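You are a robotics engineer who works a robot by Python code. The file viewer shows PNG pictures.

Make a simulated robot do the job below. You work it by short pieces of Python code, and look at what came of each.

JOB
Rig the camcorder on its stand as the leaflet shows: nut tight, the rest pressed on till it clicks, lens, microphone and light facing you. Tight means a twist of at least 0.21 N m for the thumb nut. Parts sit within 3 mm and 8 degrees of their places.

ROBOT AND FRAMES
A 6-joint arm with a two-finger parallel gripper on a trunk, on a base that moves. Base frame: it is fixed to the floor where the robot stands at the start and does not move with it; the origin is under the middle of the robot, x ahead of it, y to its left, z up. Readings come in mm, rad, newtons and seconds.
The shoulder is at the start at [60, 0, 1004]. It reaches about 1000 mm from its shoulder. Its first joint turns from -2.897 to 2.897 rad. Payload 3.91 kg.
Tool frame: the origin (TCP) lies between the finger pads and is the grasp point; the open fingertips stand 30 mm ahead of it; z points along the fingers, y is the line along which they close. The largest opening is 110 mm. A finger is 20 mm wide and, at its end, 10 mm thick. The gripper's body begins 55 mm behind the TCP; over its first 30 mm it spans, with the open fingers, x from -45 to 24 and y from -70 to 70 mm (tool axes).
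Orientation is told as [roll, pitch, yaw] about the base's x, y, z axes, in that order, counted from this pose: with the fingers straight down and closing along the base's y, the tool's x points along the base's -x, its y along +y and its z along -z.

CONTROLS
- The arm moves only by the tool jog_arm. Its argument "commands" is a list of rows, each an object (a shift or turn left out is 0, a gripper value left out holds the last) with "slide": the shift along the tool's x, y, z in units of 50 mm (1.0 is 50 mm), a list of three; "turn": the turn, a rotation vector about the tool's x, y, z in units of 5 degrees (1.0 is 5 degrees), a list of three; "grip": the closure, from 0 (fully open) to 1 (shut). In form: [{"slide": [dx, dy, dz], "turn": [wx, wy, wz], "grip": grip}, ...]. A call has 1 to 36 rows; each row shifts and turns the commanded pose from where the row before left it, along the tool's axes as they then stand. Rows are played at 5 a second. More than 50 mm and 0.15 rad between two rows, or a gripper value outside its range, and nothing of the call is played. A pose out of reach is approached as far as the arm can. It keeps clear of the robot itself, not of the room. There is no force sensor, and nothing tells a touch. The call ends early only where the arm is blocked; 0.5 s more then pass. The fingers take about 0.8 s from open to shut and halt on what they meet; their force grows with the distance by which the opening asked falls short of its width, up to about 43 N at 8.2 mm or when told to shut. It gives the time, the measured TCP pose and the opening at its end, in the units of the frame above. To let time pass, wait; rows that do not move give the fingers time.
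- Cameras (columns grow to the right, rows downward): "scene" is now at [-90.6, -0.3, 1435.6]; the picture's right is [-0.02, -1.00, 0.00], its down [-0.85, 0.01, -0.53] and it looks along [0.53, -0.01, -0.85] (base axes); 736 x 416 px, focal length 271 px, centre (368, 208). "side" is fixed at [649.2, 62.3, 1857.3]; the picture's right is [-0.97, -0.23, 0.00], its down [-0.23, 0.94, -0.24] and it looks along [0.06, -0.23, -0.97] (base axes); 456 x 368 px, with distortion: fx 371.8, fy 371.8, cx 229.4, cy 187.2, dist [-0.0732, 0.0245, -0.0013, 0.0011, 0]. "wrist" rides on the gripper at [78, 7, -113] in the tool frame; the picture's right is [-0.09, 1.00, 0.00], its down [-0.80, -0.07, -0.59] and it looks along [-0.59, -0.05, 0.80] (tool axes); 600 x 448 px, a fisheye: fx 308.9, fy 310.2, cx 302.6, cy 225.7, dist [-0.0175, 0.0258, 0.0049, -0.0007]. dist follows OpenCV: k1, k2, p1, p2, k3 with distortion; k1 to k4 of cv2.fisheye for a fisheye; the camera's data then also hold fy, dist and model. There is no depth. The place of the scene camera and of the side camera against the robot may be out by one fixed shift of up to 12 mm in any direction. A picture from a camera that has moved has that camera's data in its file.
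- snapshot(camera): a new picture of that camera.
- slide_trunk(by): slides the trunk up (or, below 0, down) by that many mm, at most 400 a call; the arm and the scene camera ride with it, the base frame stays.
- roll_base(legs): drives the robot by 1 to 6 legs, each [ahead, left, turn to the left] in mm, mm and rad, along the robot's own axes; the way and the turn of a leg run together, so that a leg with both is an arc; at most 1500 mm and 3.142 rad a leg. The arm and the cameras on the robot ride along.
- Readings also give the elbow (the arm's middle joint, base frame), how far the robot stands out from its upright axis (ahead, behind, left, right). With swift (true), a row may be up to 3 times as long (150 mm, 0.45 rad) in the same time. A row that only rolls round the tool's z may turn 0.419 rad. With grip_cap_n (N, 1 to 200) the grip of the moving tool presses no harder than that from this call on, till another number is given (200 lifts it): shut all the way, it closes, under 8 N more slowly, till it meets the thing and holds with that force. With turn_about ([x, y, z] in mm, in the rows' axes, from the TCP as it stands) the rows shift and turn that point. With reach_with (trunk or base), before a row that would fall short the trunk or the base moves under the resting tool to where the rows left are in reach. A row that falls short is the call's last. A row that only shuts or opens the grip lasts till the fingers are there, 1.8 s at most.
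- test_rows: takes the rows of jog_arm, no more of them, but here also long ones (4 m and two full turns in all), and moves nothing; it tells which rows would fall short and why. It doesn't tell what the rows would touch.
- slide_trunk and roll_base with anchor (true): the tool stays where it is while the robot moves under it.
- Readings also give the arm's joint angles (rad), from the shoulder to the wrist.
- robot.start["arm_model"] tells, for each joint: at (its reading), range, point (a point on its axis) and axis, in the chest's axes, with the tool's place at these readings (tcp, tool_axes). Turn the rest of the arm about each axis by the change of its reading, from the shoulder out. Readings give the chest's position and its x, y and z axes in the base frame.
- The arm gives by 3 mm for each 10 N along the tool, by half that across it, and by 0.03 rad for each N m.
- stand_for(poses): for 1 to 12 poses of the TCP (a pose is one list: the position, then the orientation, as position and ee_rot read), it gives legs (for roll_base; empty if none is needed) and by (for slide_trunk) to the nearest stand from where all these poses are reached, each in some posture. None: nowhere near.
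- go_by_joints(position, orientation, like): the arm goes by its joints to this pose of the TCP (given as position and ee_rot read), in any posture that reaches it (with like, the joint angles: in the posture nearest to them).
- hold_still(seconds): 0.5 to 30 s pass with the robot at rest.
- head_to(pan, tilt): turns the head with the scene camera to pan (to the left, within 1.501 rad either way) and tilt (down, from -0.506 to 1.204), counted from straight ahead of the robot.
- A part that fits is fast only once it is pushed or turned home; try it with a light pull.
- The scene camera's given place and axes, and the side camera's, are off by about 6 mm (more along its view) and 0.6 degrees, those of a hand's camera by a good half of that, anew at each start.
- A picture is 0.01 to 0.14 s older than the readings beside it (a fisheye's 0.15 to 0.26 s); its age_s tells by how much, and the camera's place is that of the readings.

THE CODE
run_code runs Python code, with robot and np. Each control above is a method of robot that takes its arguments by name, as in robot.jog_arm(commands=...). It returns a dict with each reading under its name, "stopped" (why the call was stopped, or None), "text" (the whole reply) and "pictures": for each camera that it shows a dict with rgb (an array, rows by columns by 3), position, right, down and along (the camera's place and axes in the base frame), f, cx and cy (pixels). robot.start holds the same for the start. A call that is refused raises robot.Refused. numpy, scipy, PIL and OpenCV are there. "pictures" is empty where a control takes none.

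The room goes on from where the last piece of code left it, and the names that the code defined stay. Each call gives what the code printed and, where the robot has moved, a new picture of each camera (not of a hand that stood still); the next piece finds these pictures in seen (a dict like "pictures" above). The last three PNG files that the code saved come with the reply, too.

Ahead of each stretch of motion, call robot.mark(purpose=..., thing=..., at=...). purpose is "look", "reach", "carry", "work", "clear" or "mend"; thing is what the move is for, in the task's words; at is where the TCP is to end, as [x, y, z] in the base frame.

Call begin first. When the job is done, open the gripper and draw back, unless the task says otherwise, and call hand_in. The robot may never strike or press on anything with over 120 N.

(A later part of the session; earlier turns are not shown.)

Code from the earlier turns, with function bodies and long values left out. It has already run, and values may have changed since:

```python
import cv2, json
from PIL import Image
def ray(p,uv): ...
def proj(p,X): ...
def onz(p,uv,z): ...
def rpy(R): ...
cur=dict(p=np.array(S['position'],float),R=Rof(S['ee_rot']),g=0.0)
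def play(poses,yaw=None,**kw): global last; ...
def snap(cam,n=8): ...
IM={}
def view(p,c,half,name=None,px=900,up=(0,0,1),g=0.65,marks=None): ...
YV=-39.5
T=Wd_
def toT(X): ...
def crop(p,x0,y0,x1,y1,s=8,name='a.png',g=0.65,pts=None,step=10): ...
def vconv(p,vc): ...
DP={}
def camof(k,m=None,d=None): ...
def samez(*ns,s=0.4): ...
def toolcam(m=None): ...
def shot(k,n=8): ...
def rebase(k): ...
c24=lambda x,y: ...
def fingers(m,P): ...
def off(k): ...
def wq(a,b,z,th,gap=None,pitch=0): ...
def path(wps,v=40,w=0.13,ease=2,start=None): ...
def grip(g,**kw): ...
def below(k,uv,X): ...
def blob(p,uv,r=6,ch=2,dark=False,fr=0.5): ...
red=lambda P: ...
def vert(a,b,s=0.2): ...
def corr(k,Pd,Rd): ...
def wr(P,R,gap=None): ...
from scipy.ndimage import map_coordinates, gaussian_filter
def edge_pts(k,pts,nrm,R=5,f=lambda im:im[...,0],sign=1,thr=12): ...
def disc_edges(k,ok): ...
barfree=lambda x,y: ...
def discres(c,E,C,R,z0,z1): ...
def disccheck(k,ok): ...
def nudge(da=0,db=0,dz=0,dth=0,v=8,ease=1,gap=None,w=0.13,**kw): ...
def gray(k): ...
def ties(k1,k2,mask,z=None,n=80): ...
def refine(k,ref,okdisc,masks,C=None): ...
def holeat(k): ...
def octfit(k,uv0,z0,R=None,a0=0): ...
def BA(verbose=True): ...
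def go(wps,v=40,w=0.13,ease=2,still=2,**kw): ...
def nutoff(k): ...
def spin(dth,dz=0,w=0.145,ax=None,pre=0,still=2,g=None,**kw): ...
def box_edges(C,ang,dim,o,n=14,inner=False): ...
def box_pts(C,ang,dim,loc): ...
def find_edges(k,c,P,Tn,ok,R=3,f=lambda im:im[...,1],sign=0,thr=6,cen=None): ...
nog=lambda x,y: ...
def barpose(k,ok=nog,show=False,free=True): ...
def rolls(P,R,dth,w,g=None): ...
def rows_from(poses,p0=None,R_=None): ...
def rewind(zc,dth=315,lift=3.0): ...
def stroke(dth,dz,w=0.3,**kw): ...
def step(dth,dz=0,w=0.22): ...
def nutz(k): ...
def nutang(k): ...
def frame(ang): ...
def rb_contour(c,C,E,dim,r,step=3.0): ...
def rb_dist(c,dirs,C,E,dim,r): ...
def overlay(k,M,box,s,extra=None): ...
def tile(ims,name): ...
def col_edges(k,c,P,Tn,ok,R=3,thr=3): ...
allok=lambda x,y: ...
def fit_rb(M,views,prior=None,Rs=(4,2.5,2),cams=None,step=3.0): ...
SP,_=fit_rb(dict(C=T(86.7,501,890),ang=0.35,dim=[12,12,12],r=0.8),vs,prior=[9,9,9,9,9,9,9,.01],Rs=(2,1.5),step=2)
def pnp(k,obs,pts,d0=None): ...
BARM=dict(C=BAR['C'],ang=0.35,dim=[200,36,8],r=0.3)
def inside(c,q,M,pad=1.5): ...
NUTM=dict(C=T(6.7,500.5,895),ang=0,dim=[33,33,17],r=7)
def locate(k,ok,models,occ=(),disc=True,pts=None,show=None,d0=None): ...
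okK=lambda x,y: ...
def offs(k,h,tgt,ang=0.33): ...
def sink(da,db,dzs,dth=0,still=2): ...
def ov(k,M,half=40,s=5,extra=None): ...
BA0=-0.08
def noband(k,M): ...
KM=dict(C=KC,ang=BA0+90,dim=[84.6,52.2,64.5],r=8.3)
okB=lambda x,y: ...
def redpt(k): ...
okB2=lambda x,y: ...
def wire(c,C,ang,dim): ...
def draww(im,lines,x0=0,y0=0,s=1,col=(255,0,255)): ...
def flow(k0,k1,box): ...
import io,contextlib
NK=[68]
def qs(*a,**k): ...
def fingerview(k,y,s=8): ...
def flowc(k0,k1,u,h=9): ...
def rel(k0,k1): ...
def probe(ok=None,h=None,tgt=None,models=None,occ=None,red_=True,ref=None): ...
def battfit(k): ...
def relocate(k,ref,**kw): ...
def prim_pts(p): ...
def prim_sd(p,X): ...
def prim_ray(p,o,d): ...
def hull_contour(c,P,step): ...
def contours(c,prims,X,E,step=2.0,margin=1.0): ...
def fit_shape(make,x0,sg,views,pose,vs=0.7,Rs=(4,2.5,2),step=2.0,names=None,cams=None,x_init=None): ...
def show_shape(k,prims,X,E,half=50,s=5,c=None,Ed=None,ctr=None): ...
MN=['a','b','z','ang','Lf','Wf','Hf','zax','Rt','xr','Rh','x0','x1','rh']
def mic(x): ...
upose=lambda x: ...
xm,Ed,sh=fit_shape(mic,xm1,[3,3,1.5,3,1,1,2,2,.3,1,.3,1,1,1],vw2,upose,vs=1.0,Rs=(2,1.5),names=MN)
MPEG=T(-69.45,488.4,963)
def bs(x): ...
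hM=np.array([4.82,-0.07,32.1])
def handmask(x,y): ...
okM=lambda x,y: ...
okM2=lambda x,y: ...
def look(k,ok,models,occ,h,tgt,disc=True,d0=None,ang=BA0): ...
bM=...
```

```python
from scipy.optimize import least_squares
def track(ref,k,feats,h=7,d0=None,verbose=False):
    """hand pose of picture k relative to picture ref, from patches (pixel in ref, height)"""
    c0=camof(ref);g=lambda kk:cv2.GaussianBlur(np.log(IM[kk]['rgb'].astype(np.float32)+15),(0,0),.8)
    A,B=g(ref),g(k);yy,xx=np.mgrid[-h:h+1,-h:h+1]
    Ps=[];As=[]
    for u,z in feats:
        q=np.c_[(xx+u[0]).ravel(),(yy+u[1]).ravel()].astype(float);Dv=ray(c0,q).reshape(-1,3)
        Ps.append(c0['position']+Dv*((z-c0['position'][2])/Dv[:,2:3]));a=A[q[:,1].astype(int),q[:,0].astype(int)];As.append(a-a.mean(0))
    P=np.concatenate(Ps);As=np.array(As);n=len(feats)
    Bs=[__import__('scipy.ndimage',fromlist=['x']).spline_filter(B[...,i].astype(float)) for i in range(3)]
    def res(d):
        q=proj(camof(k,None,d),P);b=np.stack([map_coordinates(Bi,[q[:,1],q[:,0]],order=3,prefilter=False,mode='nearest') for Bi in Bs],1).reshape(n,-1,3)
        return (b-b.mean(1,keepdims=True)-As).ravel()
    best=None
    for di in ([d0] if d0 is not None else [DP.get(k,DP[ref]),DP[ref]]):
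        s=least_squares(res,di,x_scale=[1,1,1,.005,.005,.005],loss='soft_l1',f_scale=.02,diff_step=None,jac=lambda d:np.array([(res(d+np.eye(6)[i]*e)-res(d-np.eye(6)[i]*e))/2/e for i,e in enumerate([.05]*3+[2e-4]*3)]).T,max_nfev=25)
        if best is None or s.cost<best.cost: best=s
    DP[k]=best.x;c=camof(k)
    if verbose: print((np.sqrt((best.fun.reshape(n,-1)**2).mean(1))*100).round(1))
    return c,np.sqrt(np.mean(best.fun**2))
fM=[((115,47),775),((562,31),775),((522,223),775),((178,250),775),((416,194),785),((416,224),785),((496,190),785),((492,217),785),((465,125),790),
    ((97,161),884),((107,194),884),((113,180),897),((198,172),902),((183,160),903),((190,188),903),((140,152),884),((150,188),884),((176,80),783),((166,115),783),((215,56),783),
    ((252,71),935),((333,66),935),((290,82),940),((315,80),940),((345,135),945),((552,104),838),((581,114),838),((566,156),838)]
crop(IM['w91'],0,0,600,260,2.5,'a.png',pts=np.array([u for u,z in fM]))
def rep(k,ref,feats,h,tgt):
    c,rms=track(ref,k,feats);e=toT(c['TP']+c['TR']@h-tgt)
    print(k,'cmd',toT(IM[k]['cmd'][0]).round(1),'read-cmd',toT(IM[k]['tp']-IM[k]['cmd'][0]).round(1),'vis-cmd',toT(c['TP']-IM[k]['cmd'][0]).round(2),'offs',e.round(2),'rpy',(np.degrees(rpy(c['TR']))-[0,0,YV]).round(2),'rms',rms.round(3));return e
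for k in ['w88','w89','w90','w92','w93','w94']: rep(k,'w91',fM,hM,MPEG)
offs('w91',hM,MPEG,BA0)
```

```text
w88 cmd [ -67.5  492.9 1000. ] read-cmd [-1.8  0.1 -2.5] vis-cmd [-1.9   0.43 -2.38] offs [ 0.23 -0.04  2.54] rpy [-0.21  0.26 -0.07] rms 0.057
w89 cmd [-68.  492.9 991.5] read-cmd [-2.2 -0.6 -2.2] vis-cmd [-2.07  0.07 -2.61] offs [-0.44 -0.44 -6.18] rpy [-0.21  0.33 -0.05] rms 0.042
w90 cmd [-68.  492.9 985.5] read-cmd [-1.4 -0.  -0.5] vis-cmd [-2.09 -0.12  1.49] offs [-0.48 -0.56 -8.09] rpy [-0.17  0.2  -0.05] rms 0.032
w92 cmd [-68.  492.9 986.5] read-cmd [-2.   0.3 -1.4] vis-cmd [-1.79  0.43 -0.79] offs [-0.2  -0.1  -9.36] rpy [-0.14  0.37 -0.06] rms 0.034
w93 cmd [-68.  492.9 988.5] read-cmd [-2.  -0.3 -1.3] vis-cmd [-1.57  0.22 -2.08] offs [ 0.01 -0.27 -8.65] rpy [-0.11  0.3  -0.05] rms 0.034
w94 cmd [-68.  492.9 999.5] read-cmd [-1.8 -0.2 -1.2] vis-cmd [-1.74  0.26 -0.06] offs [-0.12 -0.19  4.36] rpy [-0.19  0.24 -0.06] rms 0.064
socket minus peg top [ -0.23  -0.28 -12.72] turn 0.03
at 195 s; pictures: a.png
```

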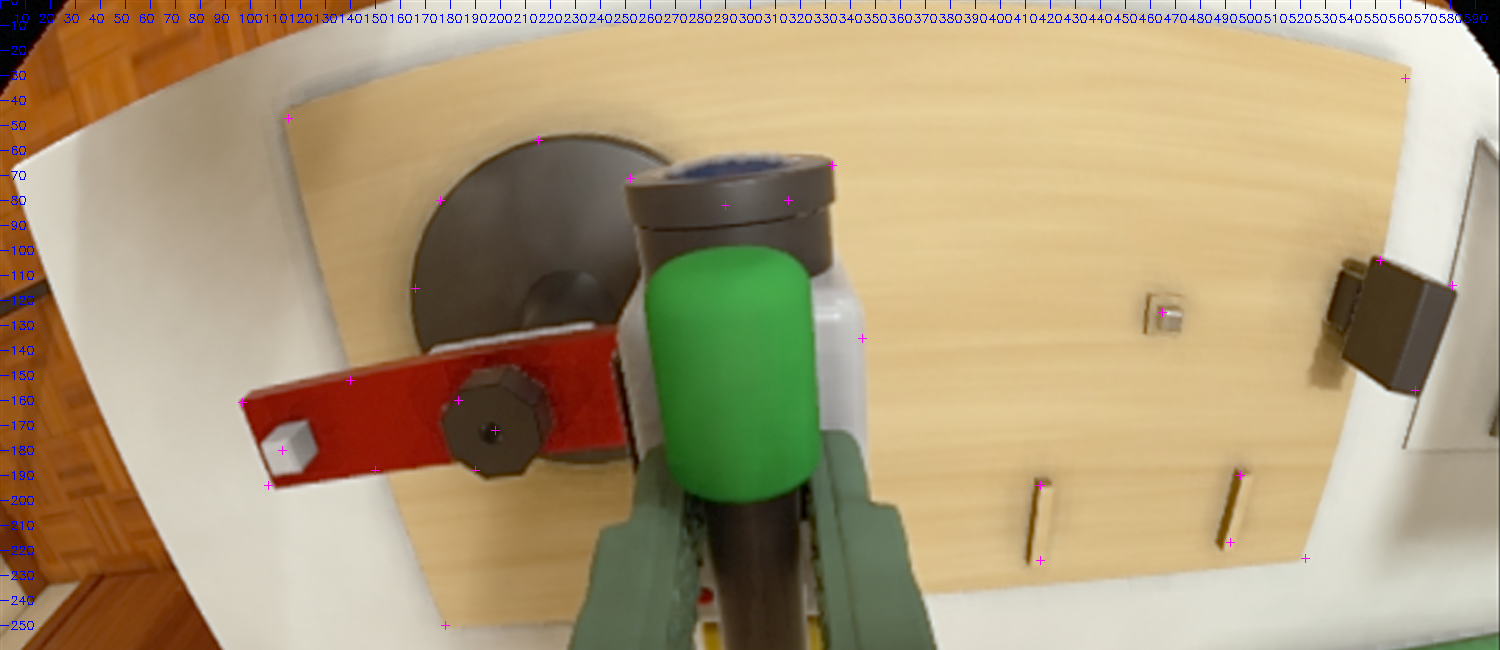

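```python
NK[0]=95
def stepM(dzs,da=0,db=0,still=1):
    qs(da,db,dzs,still=still);k='w%d'%NK[0];NK[0]+=1
    with contextlib.redirect_stdout(io.StringIO()):
        shot(k);locate(k,okM2,[KM,BARM,SP],[NUTM],disc=True)
    return rep(k,'w91',fM,hM,MPEG)
robot.mark(purpose='work',thing='microphone: press on till it clicks',at=list(map(float,T(-69.8,493,980.5))))
stepM([-3,-7,-10,-12.5])
for i in range(4): e=stepM([-2.5])
```

```text
w95 cmd [-68.  492.9 987. ] read-cmd [-1.   0.2 -1.1] vis-cmd [-1.6   0.07  1.61] offs [-0.   -0.42 -6.47] rpy [-0.15  0.31 -0.05] rms 0.033
w96 cmd [-68.  492.9 984.5] read-cmd [-1.7  0.3 -0.8] vis-cmd [-1.6   0.05 -0.15] offs [ -0.02  -0.43 -10.73] rpy [-0.13  0.3  -0.08] rms 0.029
w97 cmd [-68.  492.9 982. ] read-cmd [-2.  -0.1 -0. ] vis-cmd [-1.54  0.27  1.39] offs [  0.    -0.22 -11.69] rpy [-0.05  0.31 -0.08] rms 0.028
w98 cmd [-68.  492.9 979.5] read-cmd [-1.8  0.   2.5] vis-cmd [-1.79  0.23  2.87] offs [ -0.22  -0.28 -12.7 ] rpy [-0.12  0.33 -0.08] rms 0.016
w99 cmd [-68.  492.9 977. ] read-cmd [-2.1  0.2  4.5] vis-cmd [-1.85  0.22  5.33] offs [ -0.24  -0.29 -12.74] rpy [-0.16  0.34 -0.08] rms 0.016
at 199 s; pictures: scene, wrist, side
```

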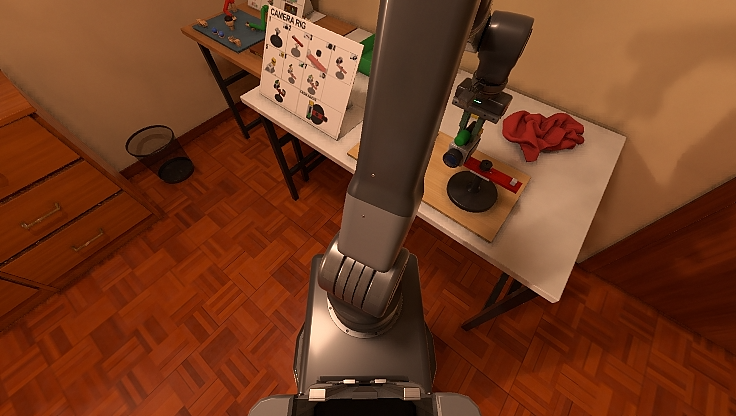

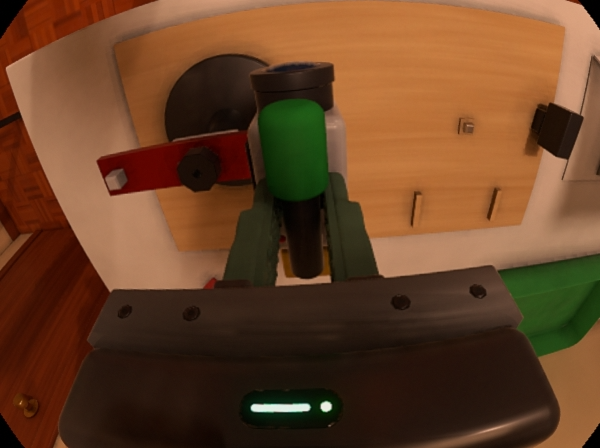

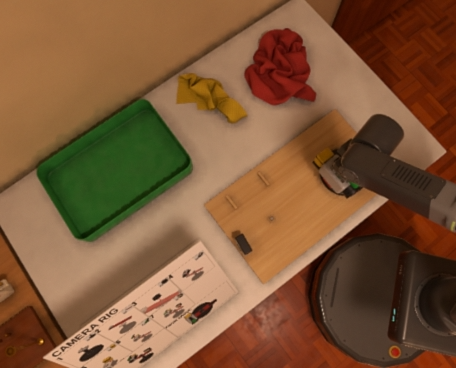

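```python
qs(0,0,[-2,-3.5,-3.5,0,3.5,5.8],still=1)
robot.mark(purpose='work',thing='microphone: light pull to check',at=list(map(float,T(-69.8,493,985))))
p0=cur['p'].copy();R=cur['R']
play([(p0+T(0,0,dz),R,None) for dz in (0,0,0,1.5,3,4.5,5.5,5.5,5.5)],cur['yaw'],grip_cap_n=1)
with contextlib.redirect_stdout(io.StringIO()):
    shot('w100');locate('w100',okM2,[KM,BARM,SP],[NUTM],disc=True)
NK[0]=101
rep('w100','w91',fM,hM,MPEG)
for k in ['w99','w100']:
    xk=xm.copy();xk[:3]=[-69.6,488.1,950.2]
    xk,Ed,sh=fit_shape(mic,xk,np.r_[2,2,2,2,np.full(10,1e-3)],{k:lambda x,y:(y<160 and y>120) or y>215 and y<275},upose,vs=1e-3,Rs=(3,2,1.5),names=MN[:4])
print({n:flow('w99','w100',b) for n,b in bM.items()})
```

```text
t 202.1 pos [425.0, -260.6, 986.4] err [ 1.4  0.5 -1.9] rot err [ 0.     0.    -0.001] gap 21.9 q [0.473, 0.471, 0.0, 1.602, 0.0, 1.068, 0.218] stopped None
w100 cmd [-68.  492.9 988.3] read-cmd [-1.2  0.1 -1.3] vis-cmd [-1.53  0.14 -1.62] offs [-0.04 -0.2  -8.42] rpy [ 0.04  0.03 -0.1 ] rms 0.032
a -69.75±0.02, b 488.22±0.27, z 949.88±0.20, ang -90.09±0.04 | mad px 0.2
{'w99': ([0.0, 0.0, 0.0], [0, 61, 41])}
a -69.45±0.02, b 488.30±0.25, z 953.57±0.20, ang -90.10±0.04 | mad px 0.19
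{'w100': ([0.0, 0.0, 0.0], [0, 65, 40])}
{'mic': array([ 0.01, -0.79]), 'tube': array([-0.04, -0.71]), 'lens': array([-0.43, -1.4 ]), 'nut': array([ 1.6 , -2.79]), 'sp': array([ 1.9 , -2.57]), 'stick': array([-1.4 , -3.16]), 'light': array([-2.89, -2.44])}
at 202 s; pictures: scene, wrist, side
```

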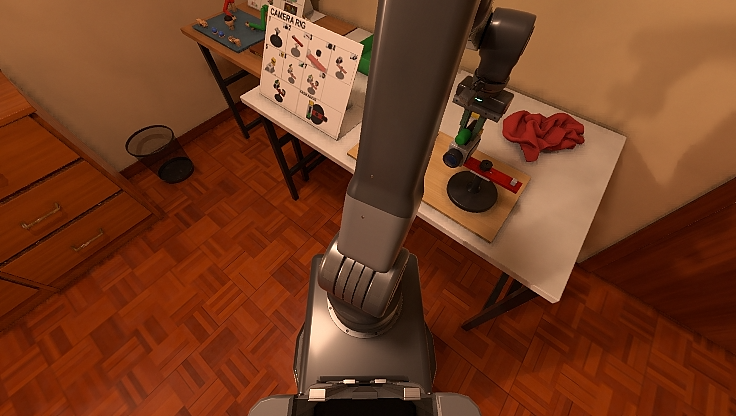

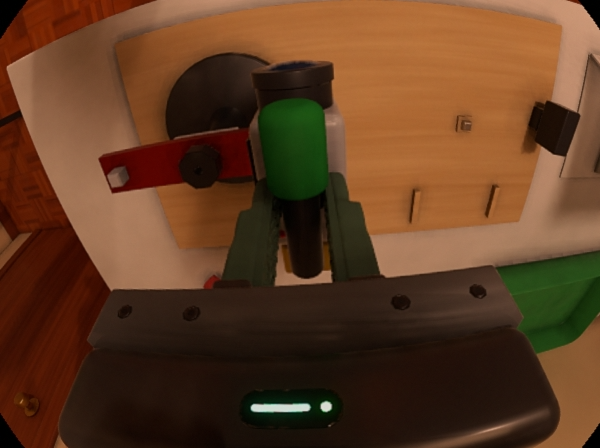

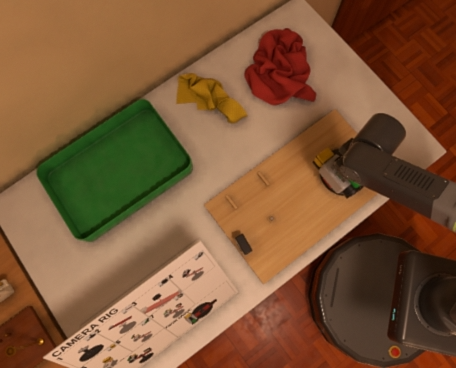

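```python
robot.mark(purpose='mend',thing='microphone: lift it clear of its peg',at=list(map(float,T(-69.8,493,1008))))
p0=cur['p'].copy();R=cur['R']
play([(p0+T(0,0,dz),R,1.0) for dz in (0,0,3,9,16,22,24)],cur['yaw'],grip_cap_n=200)
robot.mark(purpose='carry',thing='microphone onto the camcorder',at=list(map(float,T(-69.8,493,990))))
qs(0,0,[-2,-6,-10,-13.5,-17,-20,-22],still=2)
with contextlib.redirect_stdout(io.StringIO()):
    shot('w101');locate('w101',okM2,[KM,BARM,SP],[NUTM],disc=True)
NK[0]=102
rep('w101','w91',fM,hM,MPEG)
print({n:flow('w99','w101',bM[n]) for n in('mic','tube')})
```

```text
t 203.9 pos [424.7, -258.2, 1010.3] err [ 1.1  2.9 -2. ] rot err [ 0.001  0.002 -0.001] gap 21.1 q [0.471, 0.44, 0.0, 1.571, 0.002, 1.133, 0.22] stopped None
w101 cmd [-68.  492.9 990.3] read-cmd [-1.7 -0.5 -0.9] vis-cmd [-1.8  -0.06 -0.5 ] offs [-0.27 -0.42 -5.29] rpy [-0.02  0.07 -0.1 ] rms 0.037
{'mic': array([ 0.12, -0.79]), 'tube': array([ 0.07, -0.7 ])}
at 206 s; pictures: scene, wrist, side
```

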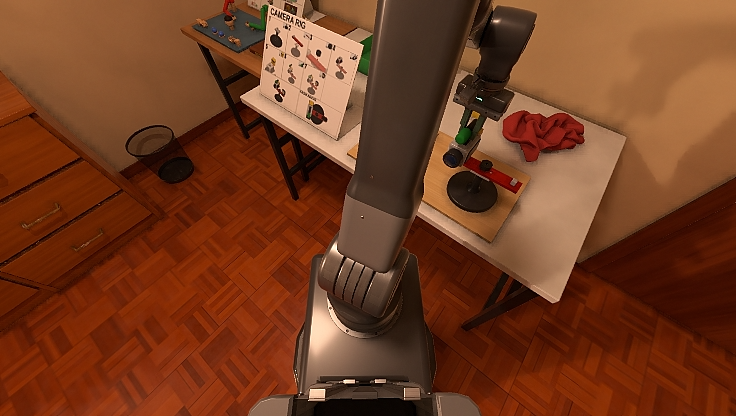

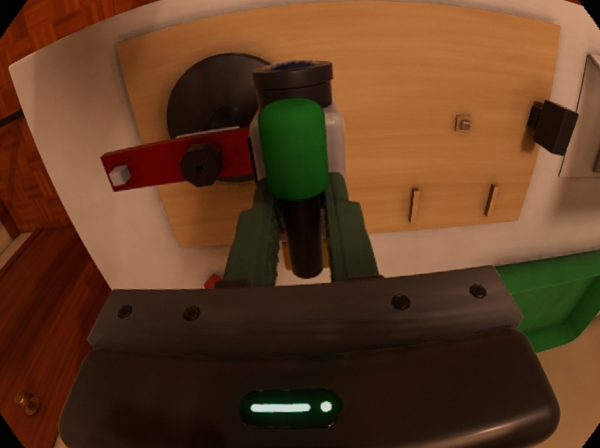

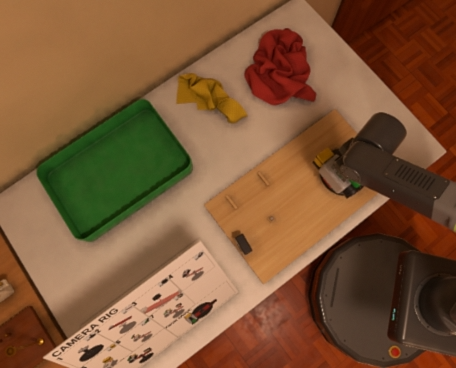

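```python
robot.mark(purpose='work',thing='microphone: press on till it clicks',at=list(map(float,T(-69.8,493,982))))
qs(0,0,[-3,-6,-9,-12,-15,-17.5,-19],still=3)
with contextlib.redirect_stdout(io.StringIO()):
    shot('w102');locate('w102',okM2,[KM,BARM,SP],[NUTM],disc=True)
NK[0]=103
rep('w102','w91',fM,hM,MPEG)
print({n:flow('w99','w102',bM[n]) for n in bM})
def micfit(k):
    xk=xm.copy();xk[:3]=[-69.6,488.1,950.2]
    with contextlib.redirect_stdout(io.StringIO()):
        xk,Ed,sh=fit_shape(mic,xk,np.r_[2,2,2,2,np.full(10,1e-3)],{k:lambda x,y:(y<160 and y>120) or y>215 and y<275},upose,vs=1e-3,Rs=(3,2,1.5),names=MN[:4])
    print(k,'microphone foot',xk[:4].round(2))
for k in ['w91','w99','w102']: micfit(k)
```

```text
w102 cmd [-68.  492.9 971.3] read-cmd [-1.7 -0.1 10.9] vis-cmd [-1.85  0.29 11.28] offs [ -0.28  -0.11 -12.51] rpy [-0.1   0.14 -0.08] rms 0.028
{'mic': array([-0.09, -0.43]), 'tube': array([-0.14, -0.62]), 'lens': array([-0.18, -0.52]), 'nut': array([-0.12, -0.54]), 'sp': array([-0.19, -0.42]), 'stick': array([-0.31, -1.  ]), 'light': array([-0.3 , -0.67])}
w91 microphone foot [-69.72 488.25 949.85 -90.04]
w99 microphone foot [-69.75 488.22 949.88 -90.09]
w102 microphone foot [-69.75 488.21 949.79 -90.1 ]
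at 208 s; pictures: scene, wrist, side
```

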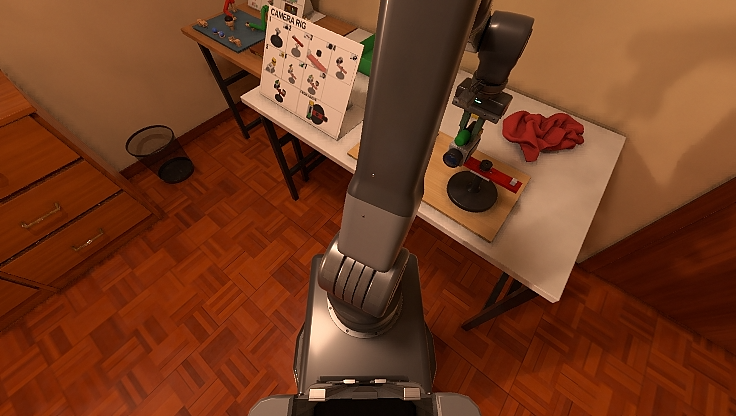

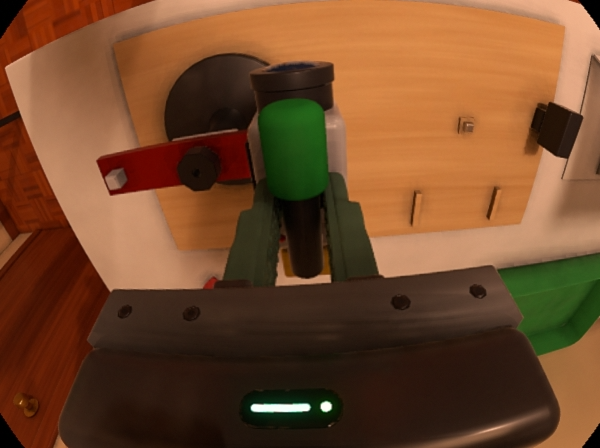

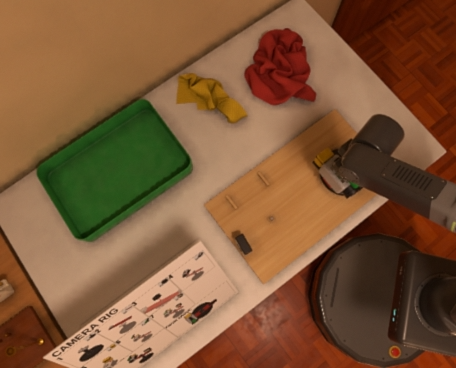

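```python
ims=[]
for k in ['w85','w86','w87','w91','w46','w20','w1','w44']:
    cc=camof(k);im,vc=view(cc,T(-368,515,805),50,px=440,g=.5);cv2.putText(im,k,(5,20),0,.7,(0,0,255),2);ims.append(im)
Image.fromarray(np.vstack([np.hstack(ims[:4]),np.hstack(ims[4:])])).save('b.png')
LN=['a','b','z','ang','Lf','Wf','Hf','Tb','Lb','Hb','rb','dx','zb']
def light(x):
    Lf,Wf,Hf,Tb,Lb,Hb,rb,dx,zb=x[4:13]
    return [dict(k='box',C=np.array([0,0,Hf/2]),dim=[Lf,Wf,Hf],r=.8),dict(k='box',C=np.array([dx,0,zb+Hb/2]),dim=[Tb,Lb,Hb],r=rb)]
xl0=np.array([-368,515,775,180,24,26,18,24,55,45,2.5,0,18.])
ims=[show_shape(k,light(xl0),*upose(xl0),half=h,s=220/h,ctr=np.array([0,0,35.])) for k,h in [('w85',75),('w86',85),('w87',45),('w91',45),('w46',50),('w20',45),('w1',45),('w44',75)]]
Image.fromarray(np.vstack([np.hstack([i[:438,:438] for i in ims[:4]]),np.hstack([i[:438,:438] for i in ims[4:]])])).save('a.png')
```

```text
at 208 s; pictures: b.png, a.png
```

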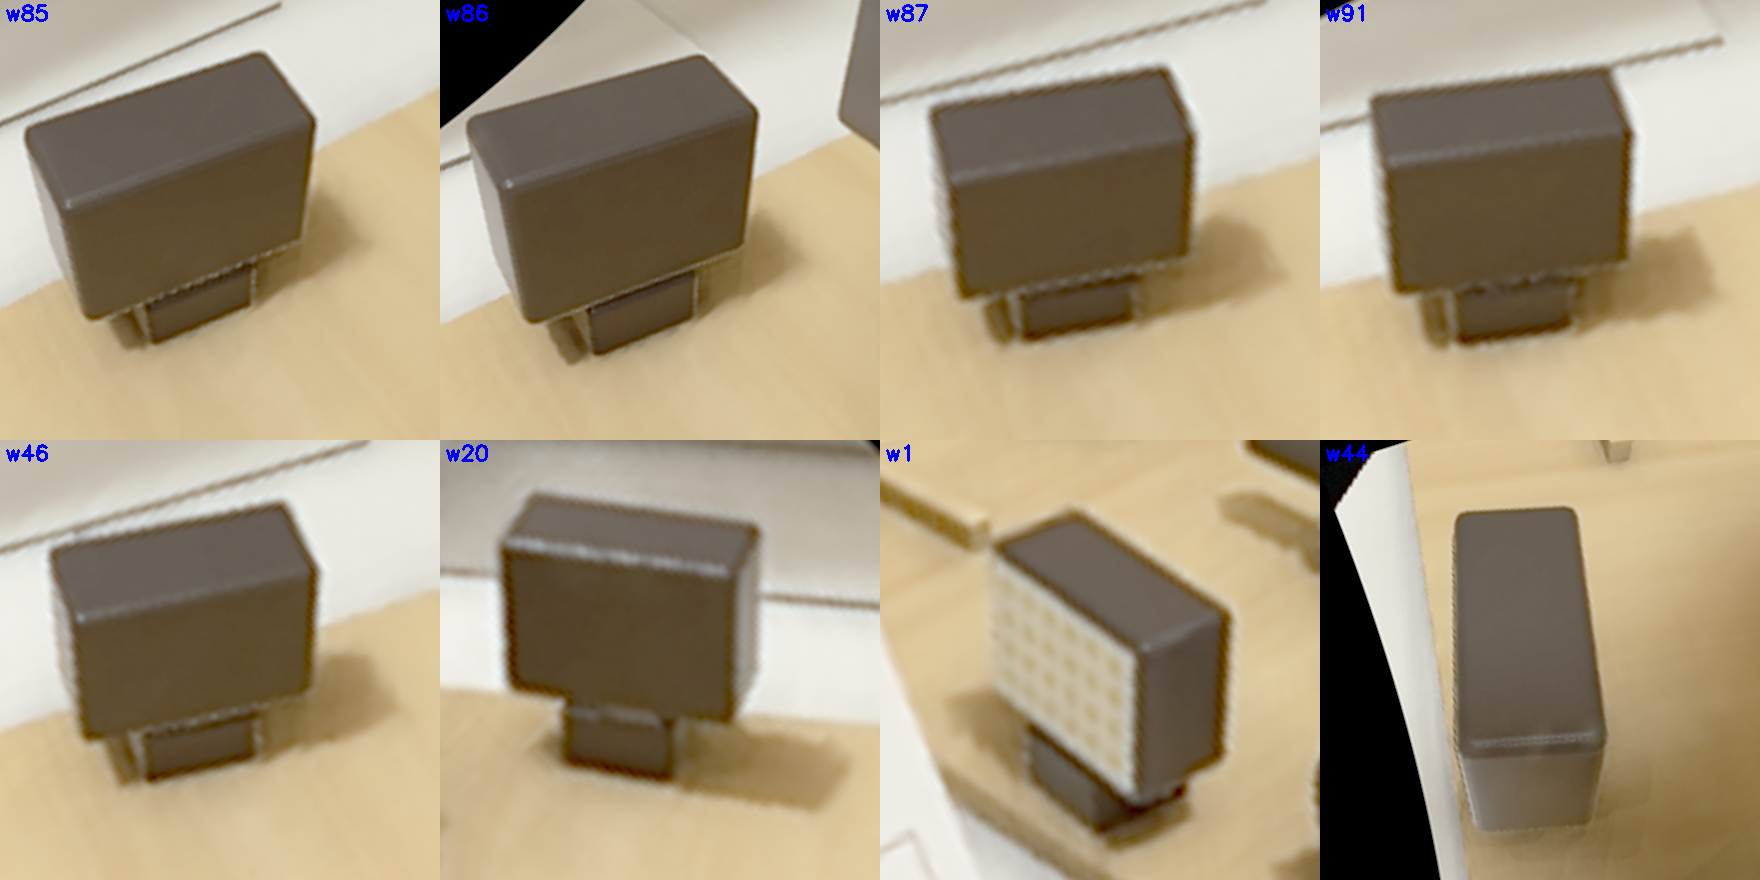

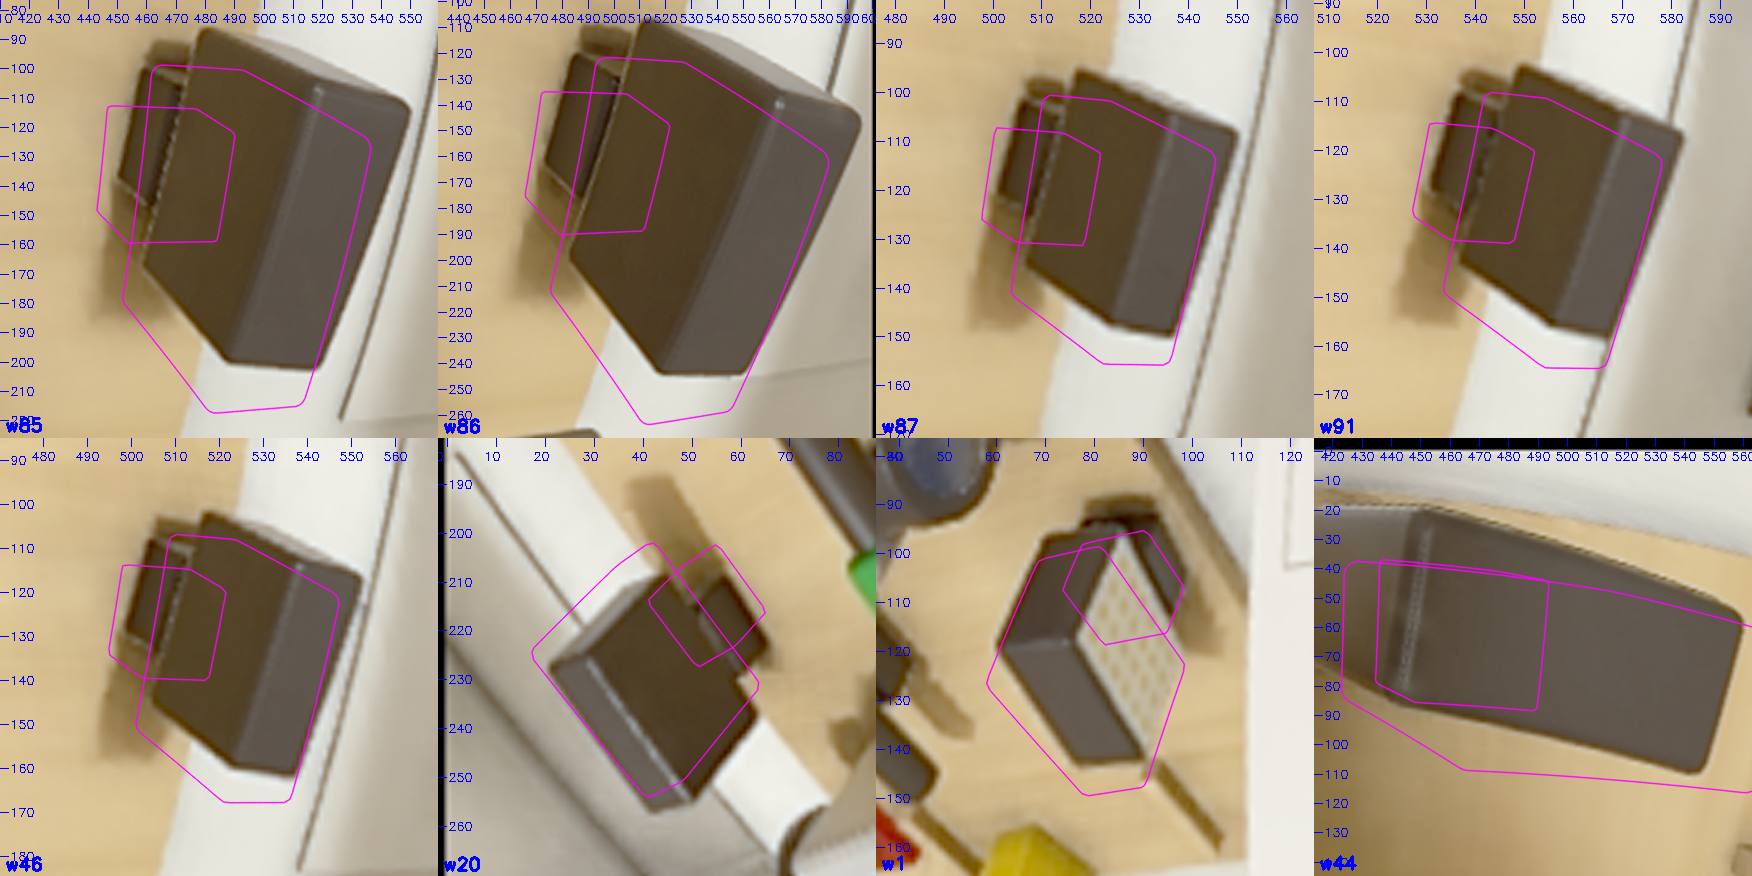

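```python
xl1=np.array([-372.5,507,775,185,21,26,18,21,54,44,2.5,0,19.])
vl={k:allok for k in ['w85','w86','w87','w91','w46','w20','w44','w43']}
xl,Ed,sh=fit_shape(light,xl1,[4,4,.7,5,3,3,2,3,3,3,1,1.5,3],vl,upose,vs=1.0,Rs=(6,4,2.5,1.8),step=3,names=LN)
ims=[show_shape(k,light(xl),upose(xl)[0]+sh[k],upose(xl)[1],half=h,s=220/h,ctr=np.array([0,0,35.]),Ed=Ed[k]) for k,h in [('w85',75),('w86',85),('w87',45),('w91',45),('w46',50),('w20',45),('w43',55),('w44',85)]]
Image.fromarray(np.vstack([np.hstack([i[:438,:438] for i in ims[:4]]),np.hstack([i[:438,:438] for i in ims[4:]])])).save('a.png')
```

```text
a -371.97±1.07, b 507.19±0.39, z 776.22±0.50, ang 172.68±0.05, Lf 22.92±2.01, Wf 26.42±0.13, Hf 18.34±1.03, Tb 25.51±0.08, Lb 54.90±0.14, Hb 41.19±0.17, rb 3.44±0.13, dx 1.15±1.01, zb 18.74±0.22 | mad px 0.1
{'w85': ([-0.0, -0.8, 1.4], [22, 89]), 'w86': ([0.7, -0.6, 0.4], [28, 104]), 'w87': ([-0.2, 1.1, -0.7], [12, 40]), 'w91': ([-0.4, 0.8, -0.8], [12, 41]), 'w46': ([0.0, 1.2, 0.1], [13, 45]), 'w20': ([-0.2, 0.1, -0.4], [12, 34]), 'w44': ([-0.1, -1.2, 1.0], [0, 127]), 'w43': ([-0.3, -0.9, 1.5], [0, 85])}
at 208 s; pictures: a.png
```

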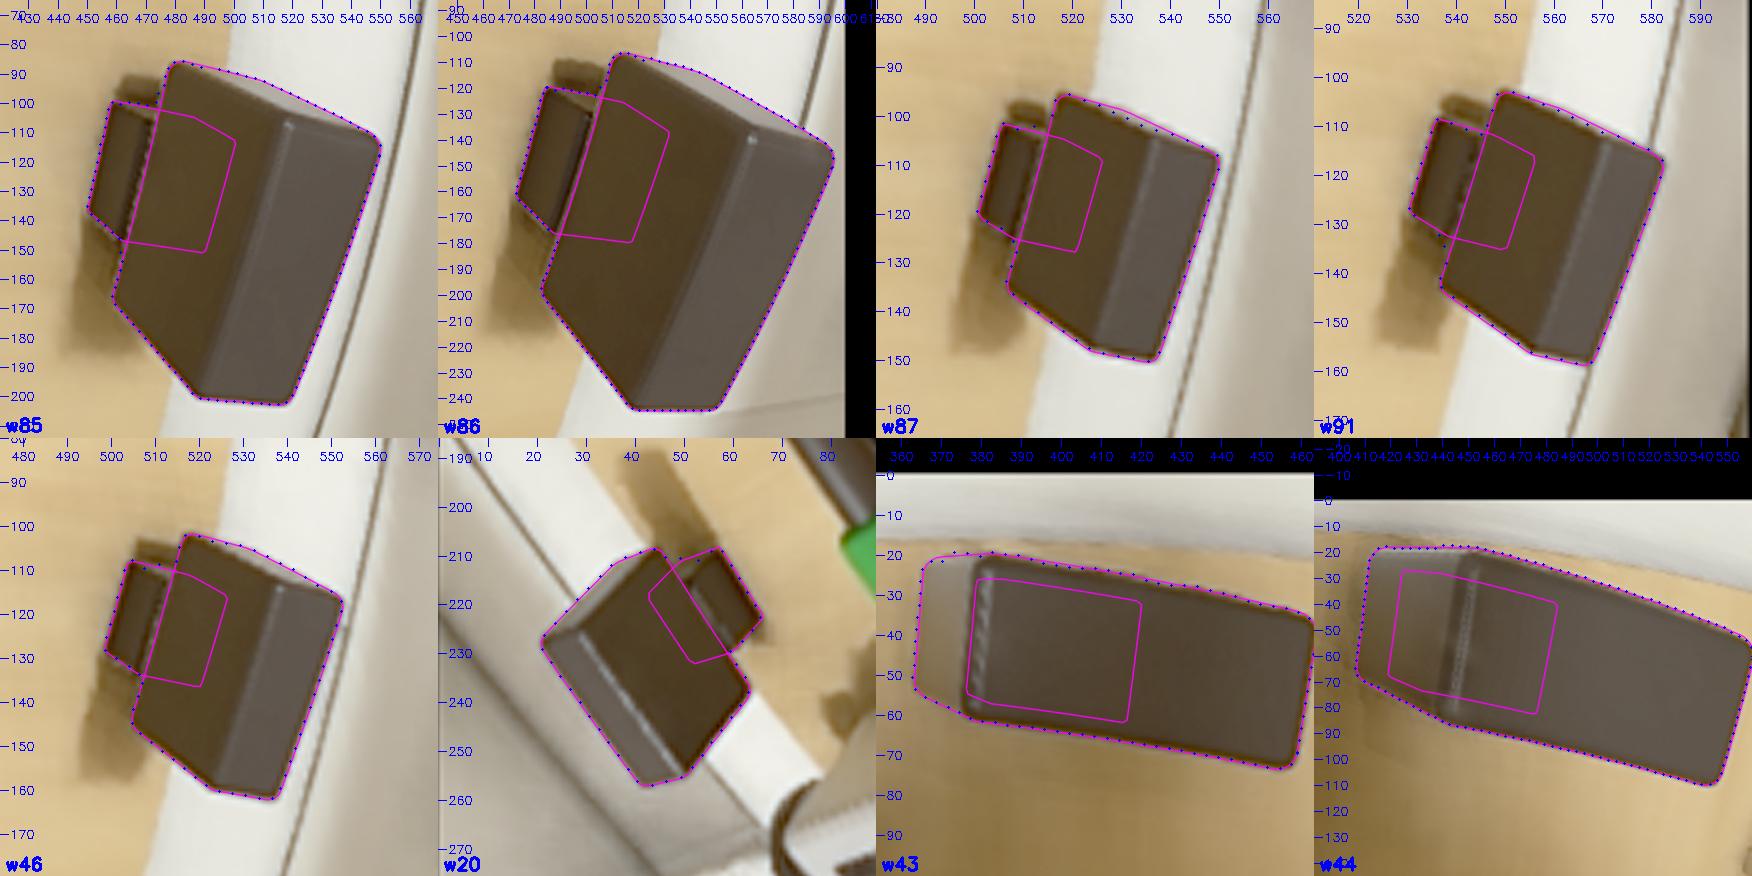

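```python
am=robot.start['arm_model'];print(am if not isinstance(am,dict) else {k:(v if k!='joints' else [j['range'] for j in v]) for k,v in am.items()})
for k in ['w20','w23','w91','w85']: print(k,IM[k]['q'],toT(IM[k]['tp']).round(0),round(np.degrees(rpy(IM[k]['tR']))[2]-YV,1))
a=[crop(IM[k],480,0,600,260,3.4,None,g=.8) for k in ['w85','w87','w91','w46']]
Image.fromarray(np.hstack(a)).save('a.png')
sc=snap('scene',6);sd=snap('side',6)
a=crop(sc,420,20,560,180,6,None,g=.6);b=crop(sd,280,90,420,250,6,None,g=.6);Image.fromarray(np.hstack([a,b])).save('b.png')
a=[view(camof(k),T(-372,500,810),36,px=560,g=.5)[0] for k in ['w1','w44','w43']]
Image.fromarray(np.hstack(a)).save('c.png')
```

```text
{'at': [-0.55833, 0.42115, 0.0, 1.54427, 0.0, 1.17618, 0.55833], 'range': [[-2.86234, 2.86234], [-1.46608, 2.05949], [0.0, 0.0], [0.03491, 2.6529], [-2.86234, 2.86234], [-2.00713, 2.00713], [-3.00197, 3.00197]], 'point': [[59.4, -0.5, -179.8], [59.3, -0.7, 0.2], [103.9, 27.2, 117.9], [169.4, 68.0, 413.2], [243.3, 114.2, 322.8], [469.6, 178.8, 228.9], [469.6, 178.9, 158.9]], 'axis': [[0.0007, 0.0007, -1.0], [-0.5298, 0.8481, 0.0002], [0.0, 0.0, 0.0], [-0.5298, 0.8481, 0.0002], [0.7832, 0.4893, -0.3837], [-0.5299, 0.8481, 0.0001], [0.0007, 0.0006, -1.0]], 'slides': [False, False, False, False, False, False, False], 'tcp': [469.7, 179.0, 23.9], 'tool_axes': [[-1.0, -0.0001, -0.0007], [-0.0001, 1.0, 0.0006], [0.0007, 0.0006, -1.0]]}
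w20 [0.648, 0.525, 0.0, 1.6, -0.005, 1.016, -2.845] [  9. 502. 963.] 165.6
w23 [0.644, 0.595, 0.0, 1.644, 0.0, 0.902, -2.854] [  7. 502. 920.] 166.1
w91 [0.473, 0.485, 0.0, 1.602, 0.0, 1.061, 0.216] [-70. 492. 981.] -0.1
w85 [0.136, 0.841, 0.0, 1.449, 0.002, 0.855, 0.553] [-259.  528.  847.] -0.1
at 208 s; pictures: a.png, b.png, c.png
```

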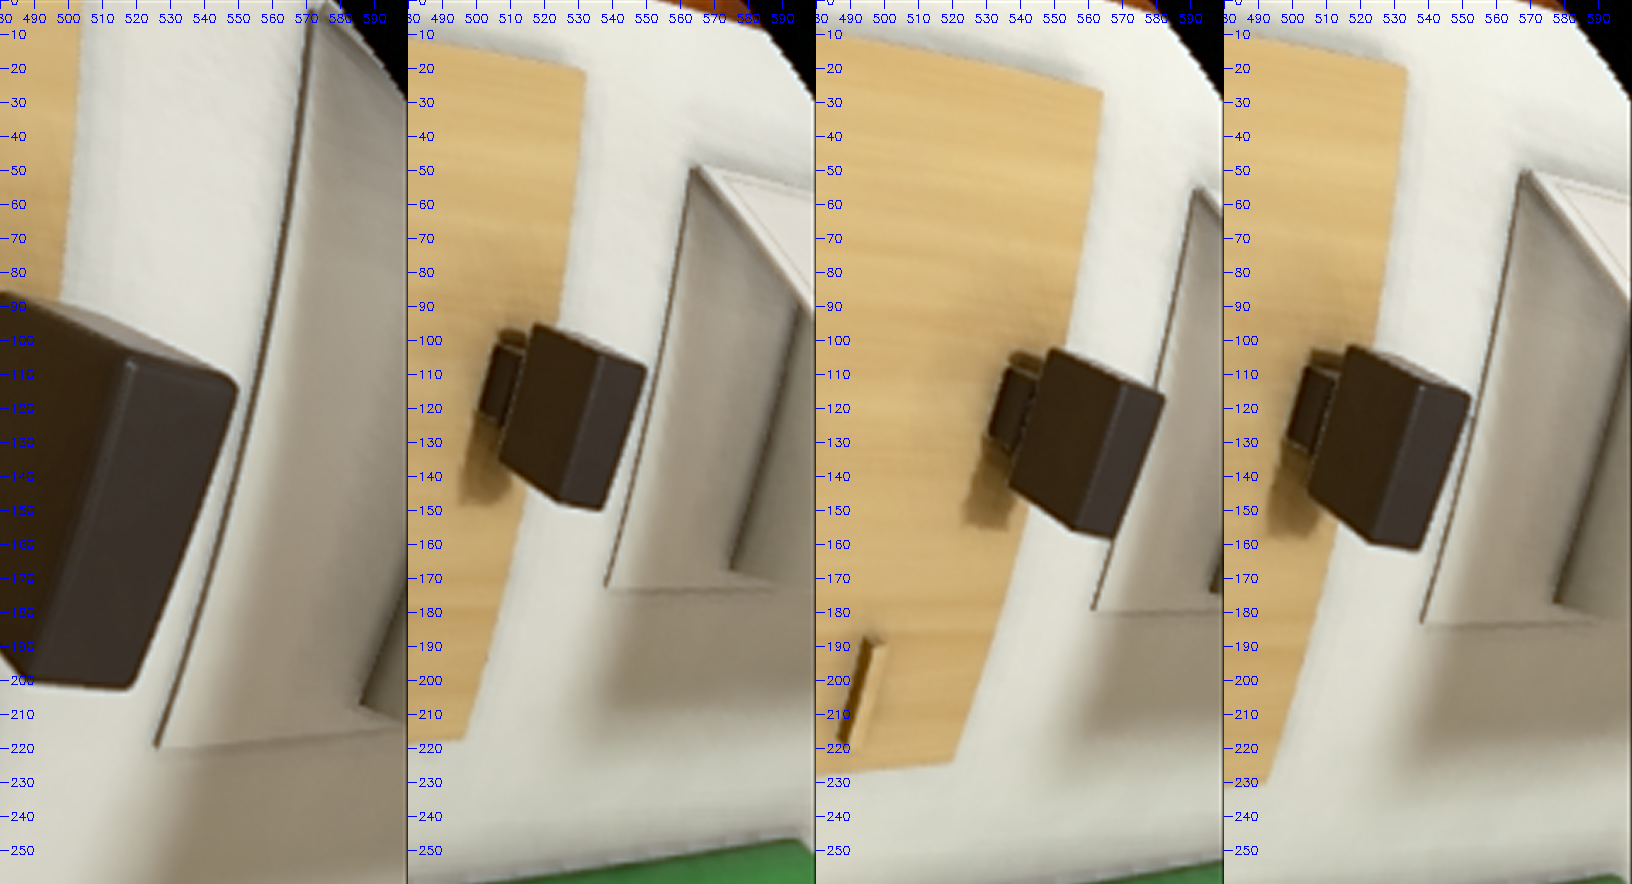

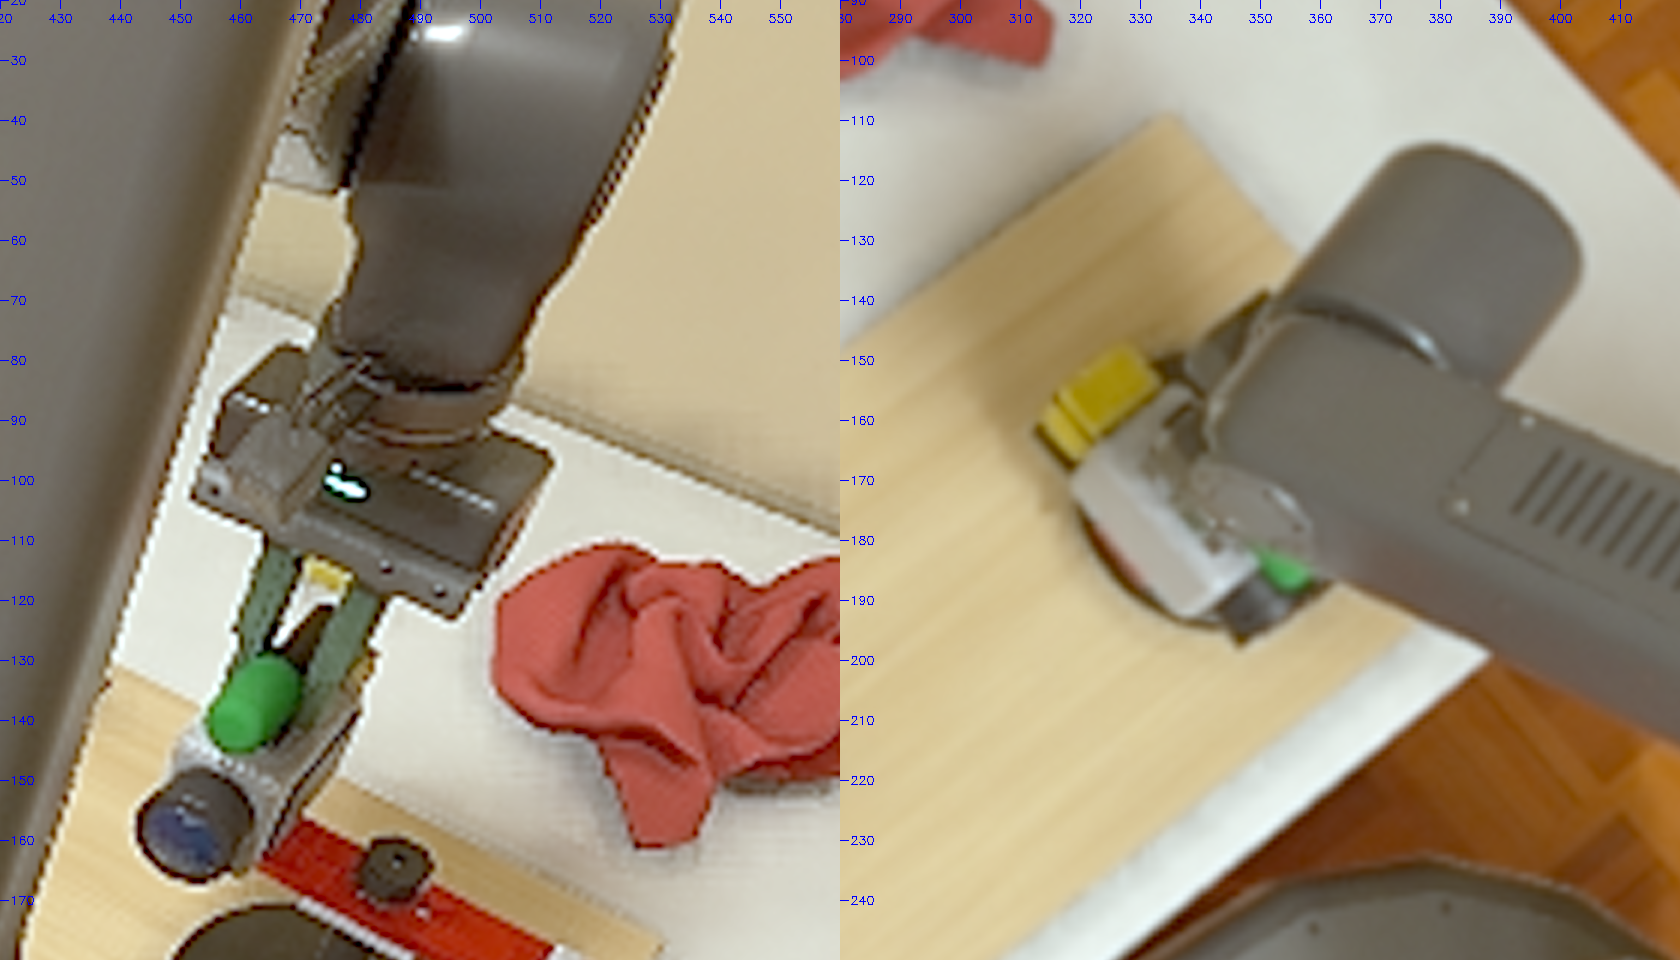

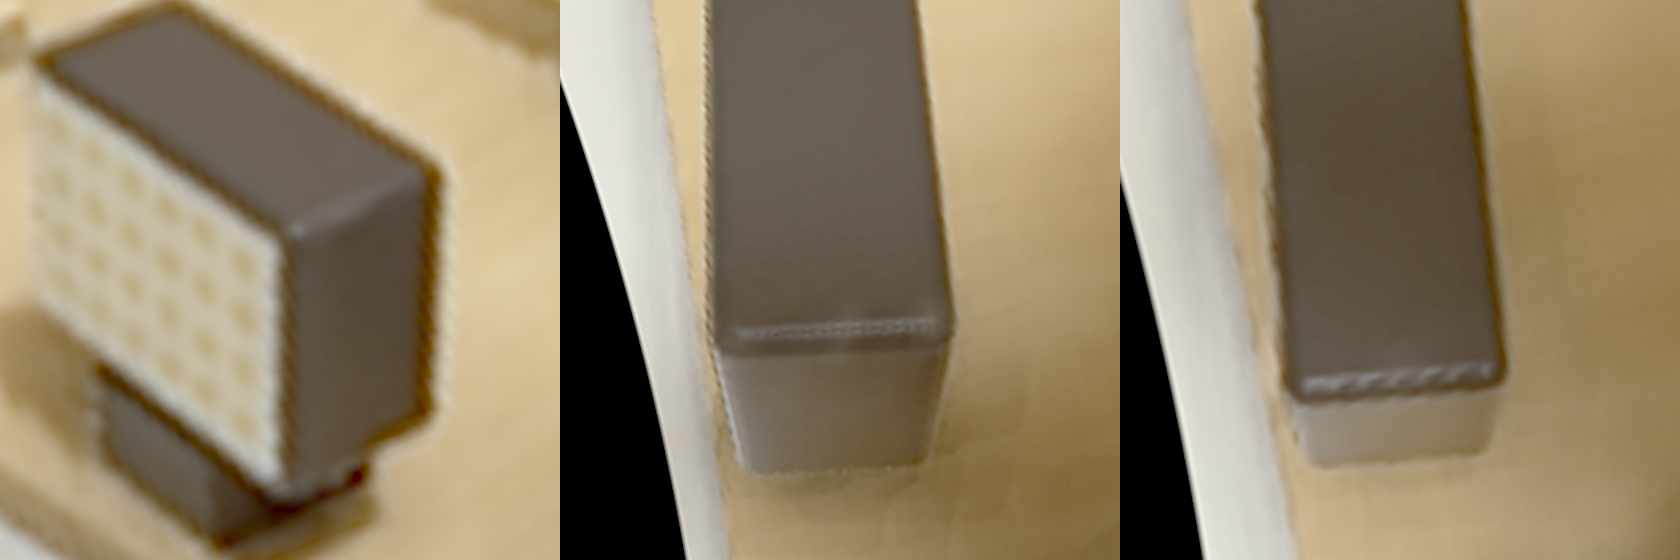

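```python
for k,us in {'w85':[(526,220),(573,2)],'w87':[(538,172),(563.5,50)],'w91':[(561.5,179),(592.5,56)]}.items():
    print(k,[toT(onz(camof(k),np.array(u,float),766)).round(0) for u in us])
def ona(c,u,a):
    d=ray(c,np.array(u,float)).reshape(3);o=toT(c['position']);d=toT(d);return o+d*(a-o[0])/d[0]
print([ona(camof('w87'),u,-466).round(0) for u in [(580,70),(599,94)]])
c=camof('w102');sc1=camof('sc1')
# leaflet's top right corner from the scene and side cameras
a=crop(sc,330,20,390,150,6,None,g=1);b=crop(sd,170,220,270,350,6,None,g=1);Image.fromarray(np.hstack([a,b])).save('b.png')
```

```text
w85 [array([-464.,  603.,  766.]), array([-464.,  413.,  766.])]
w87 [array([-462.,  602.,  766.]), array([-462.,  415.,  766.])]
w91 [array([-462.,  602.,  766.]), array([-464.,  413.,  766.])]
[array([-466.,  435.,  799.]), array([-466.,  456.,  839.])]
at 208 s; pictures: b.png
```

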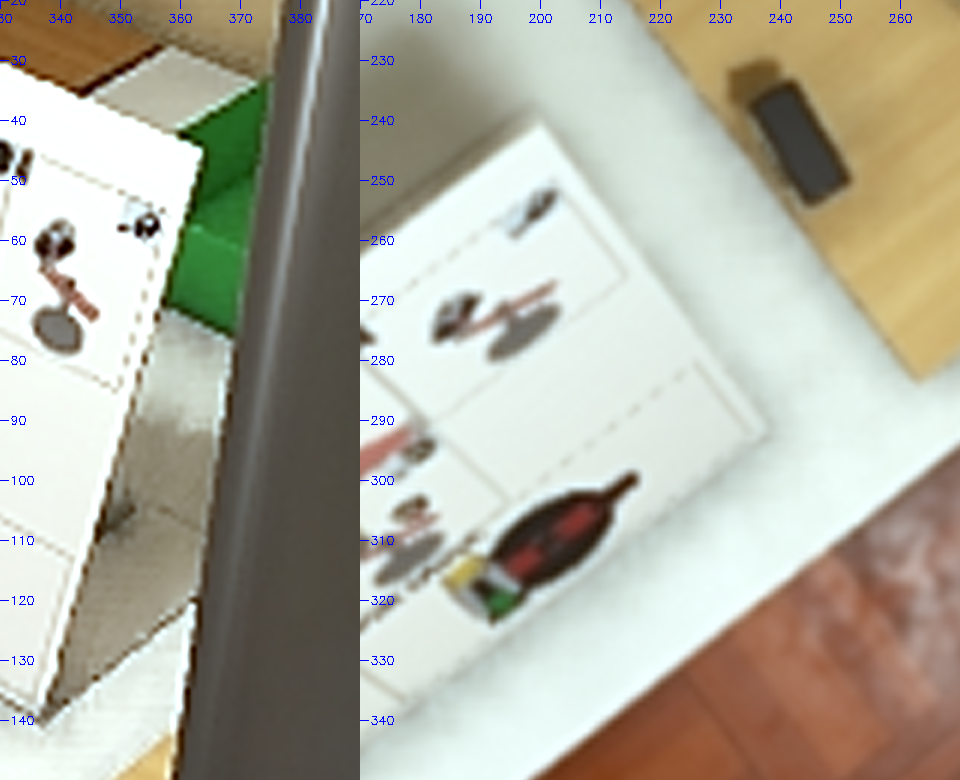

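```python
ims=[]
Xb=T(-317.7,426.1,840)
for k,X in [('w49',T(-69.45,488.4,952)),('w46',None),('w44',Xb),('w20',Xb),('w23',Xb),('w54',T(-69.45,488.4,952))]:
    cc=camof(k)
    if X is None: X=cc['TP']+cc['TR']@(camof('w49')['TR'].T@(T(-69.45,488.4,952)-camof('w49')['TP']))
    im,vc=view(cc,X,22,px=560,g=.7);d=X-cc['position']
    cv2.putText(im,'%s elev %.0f'%(k,np.degrees(np.arcsin(-d[2]/np.linalg.norm(d)))),(5,20),0,.7,(0,0,255),2);ims.append(im)
Image.fromarray(np.vstack([np.hstack(ims[:3]),np.hstack(ims[3:])])).save('a.png')
```

```text
at 208 s; pictures: a.png
```

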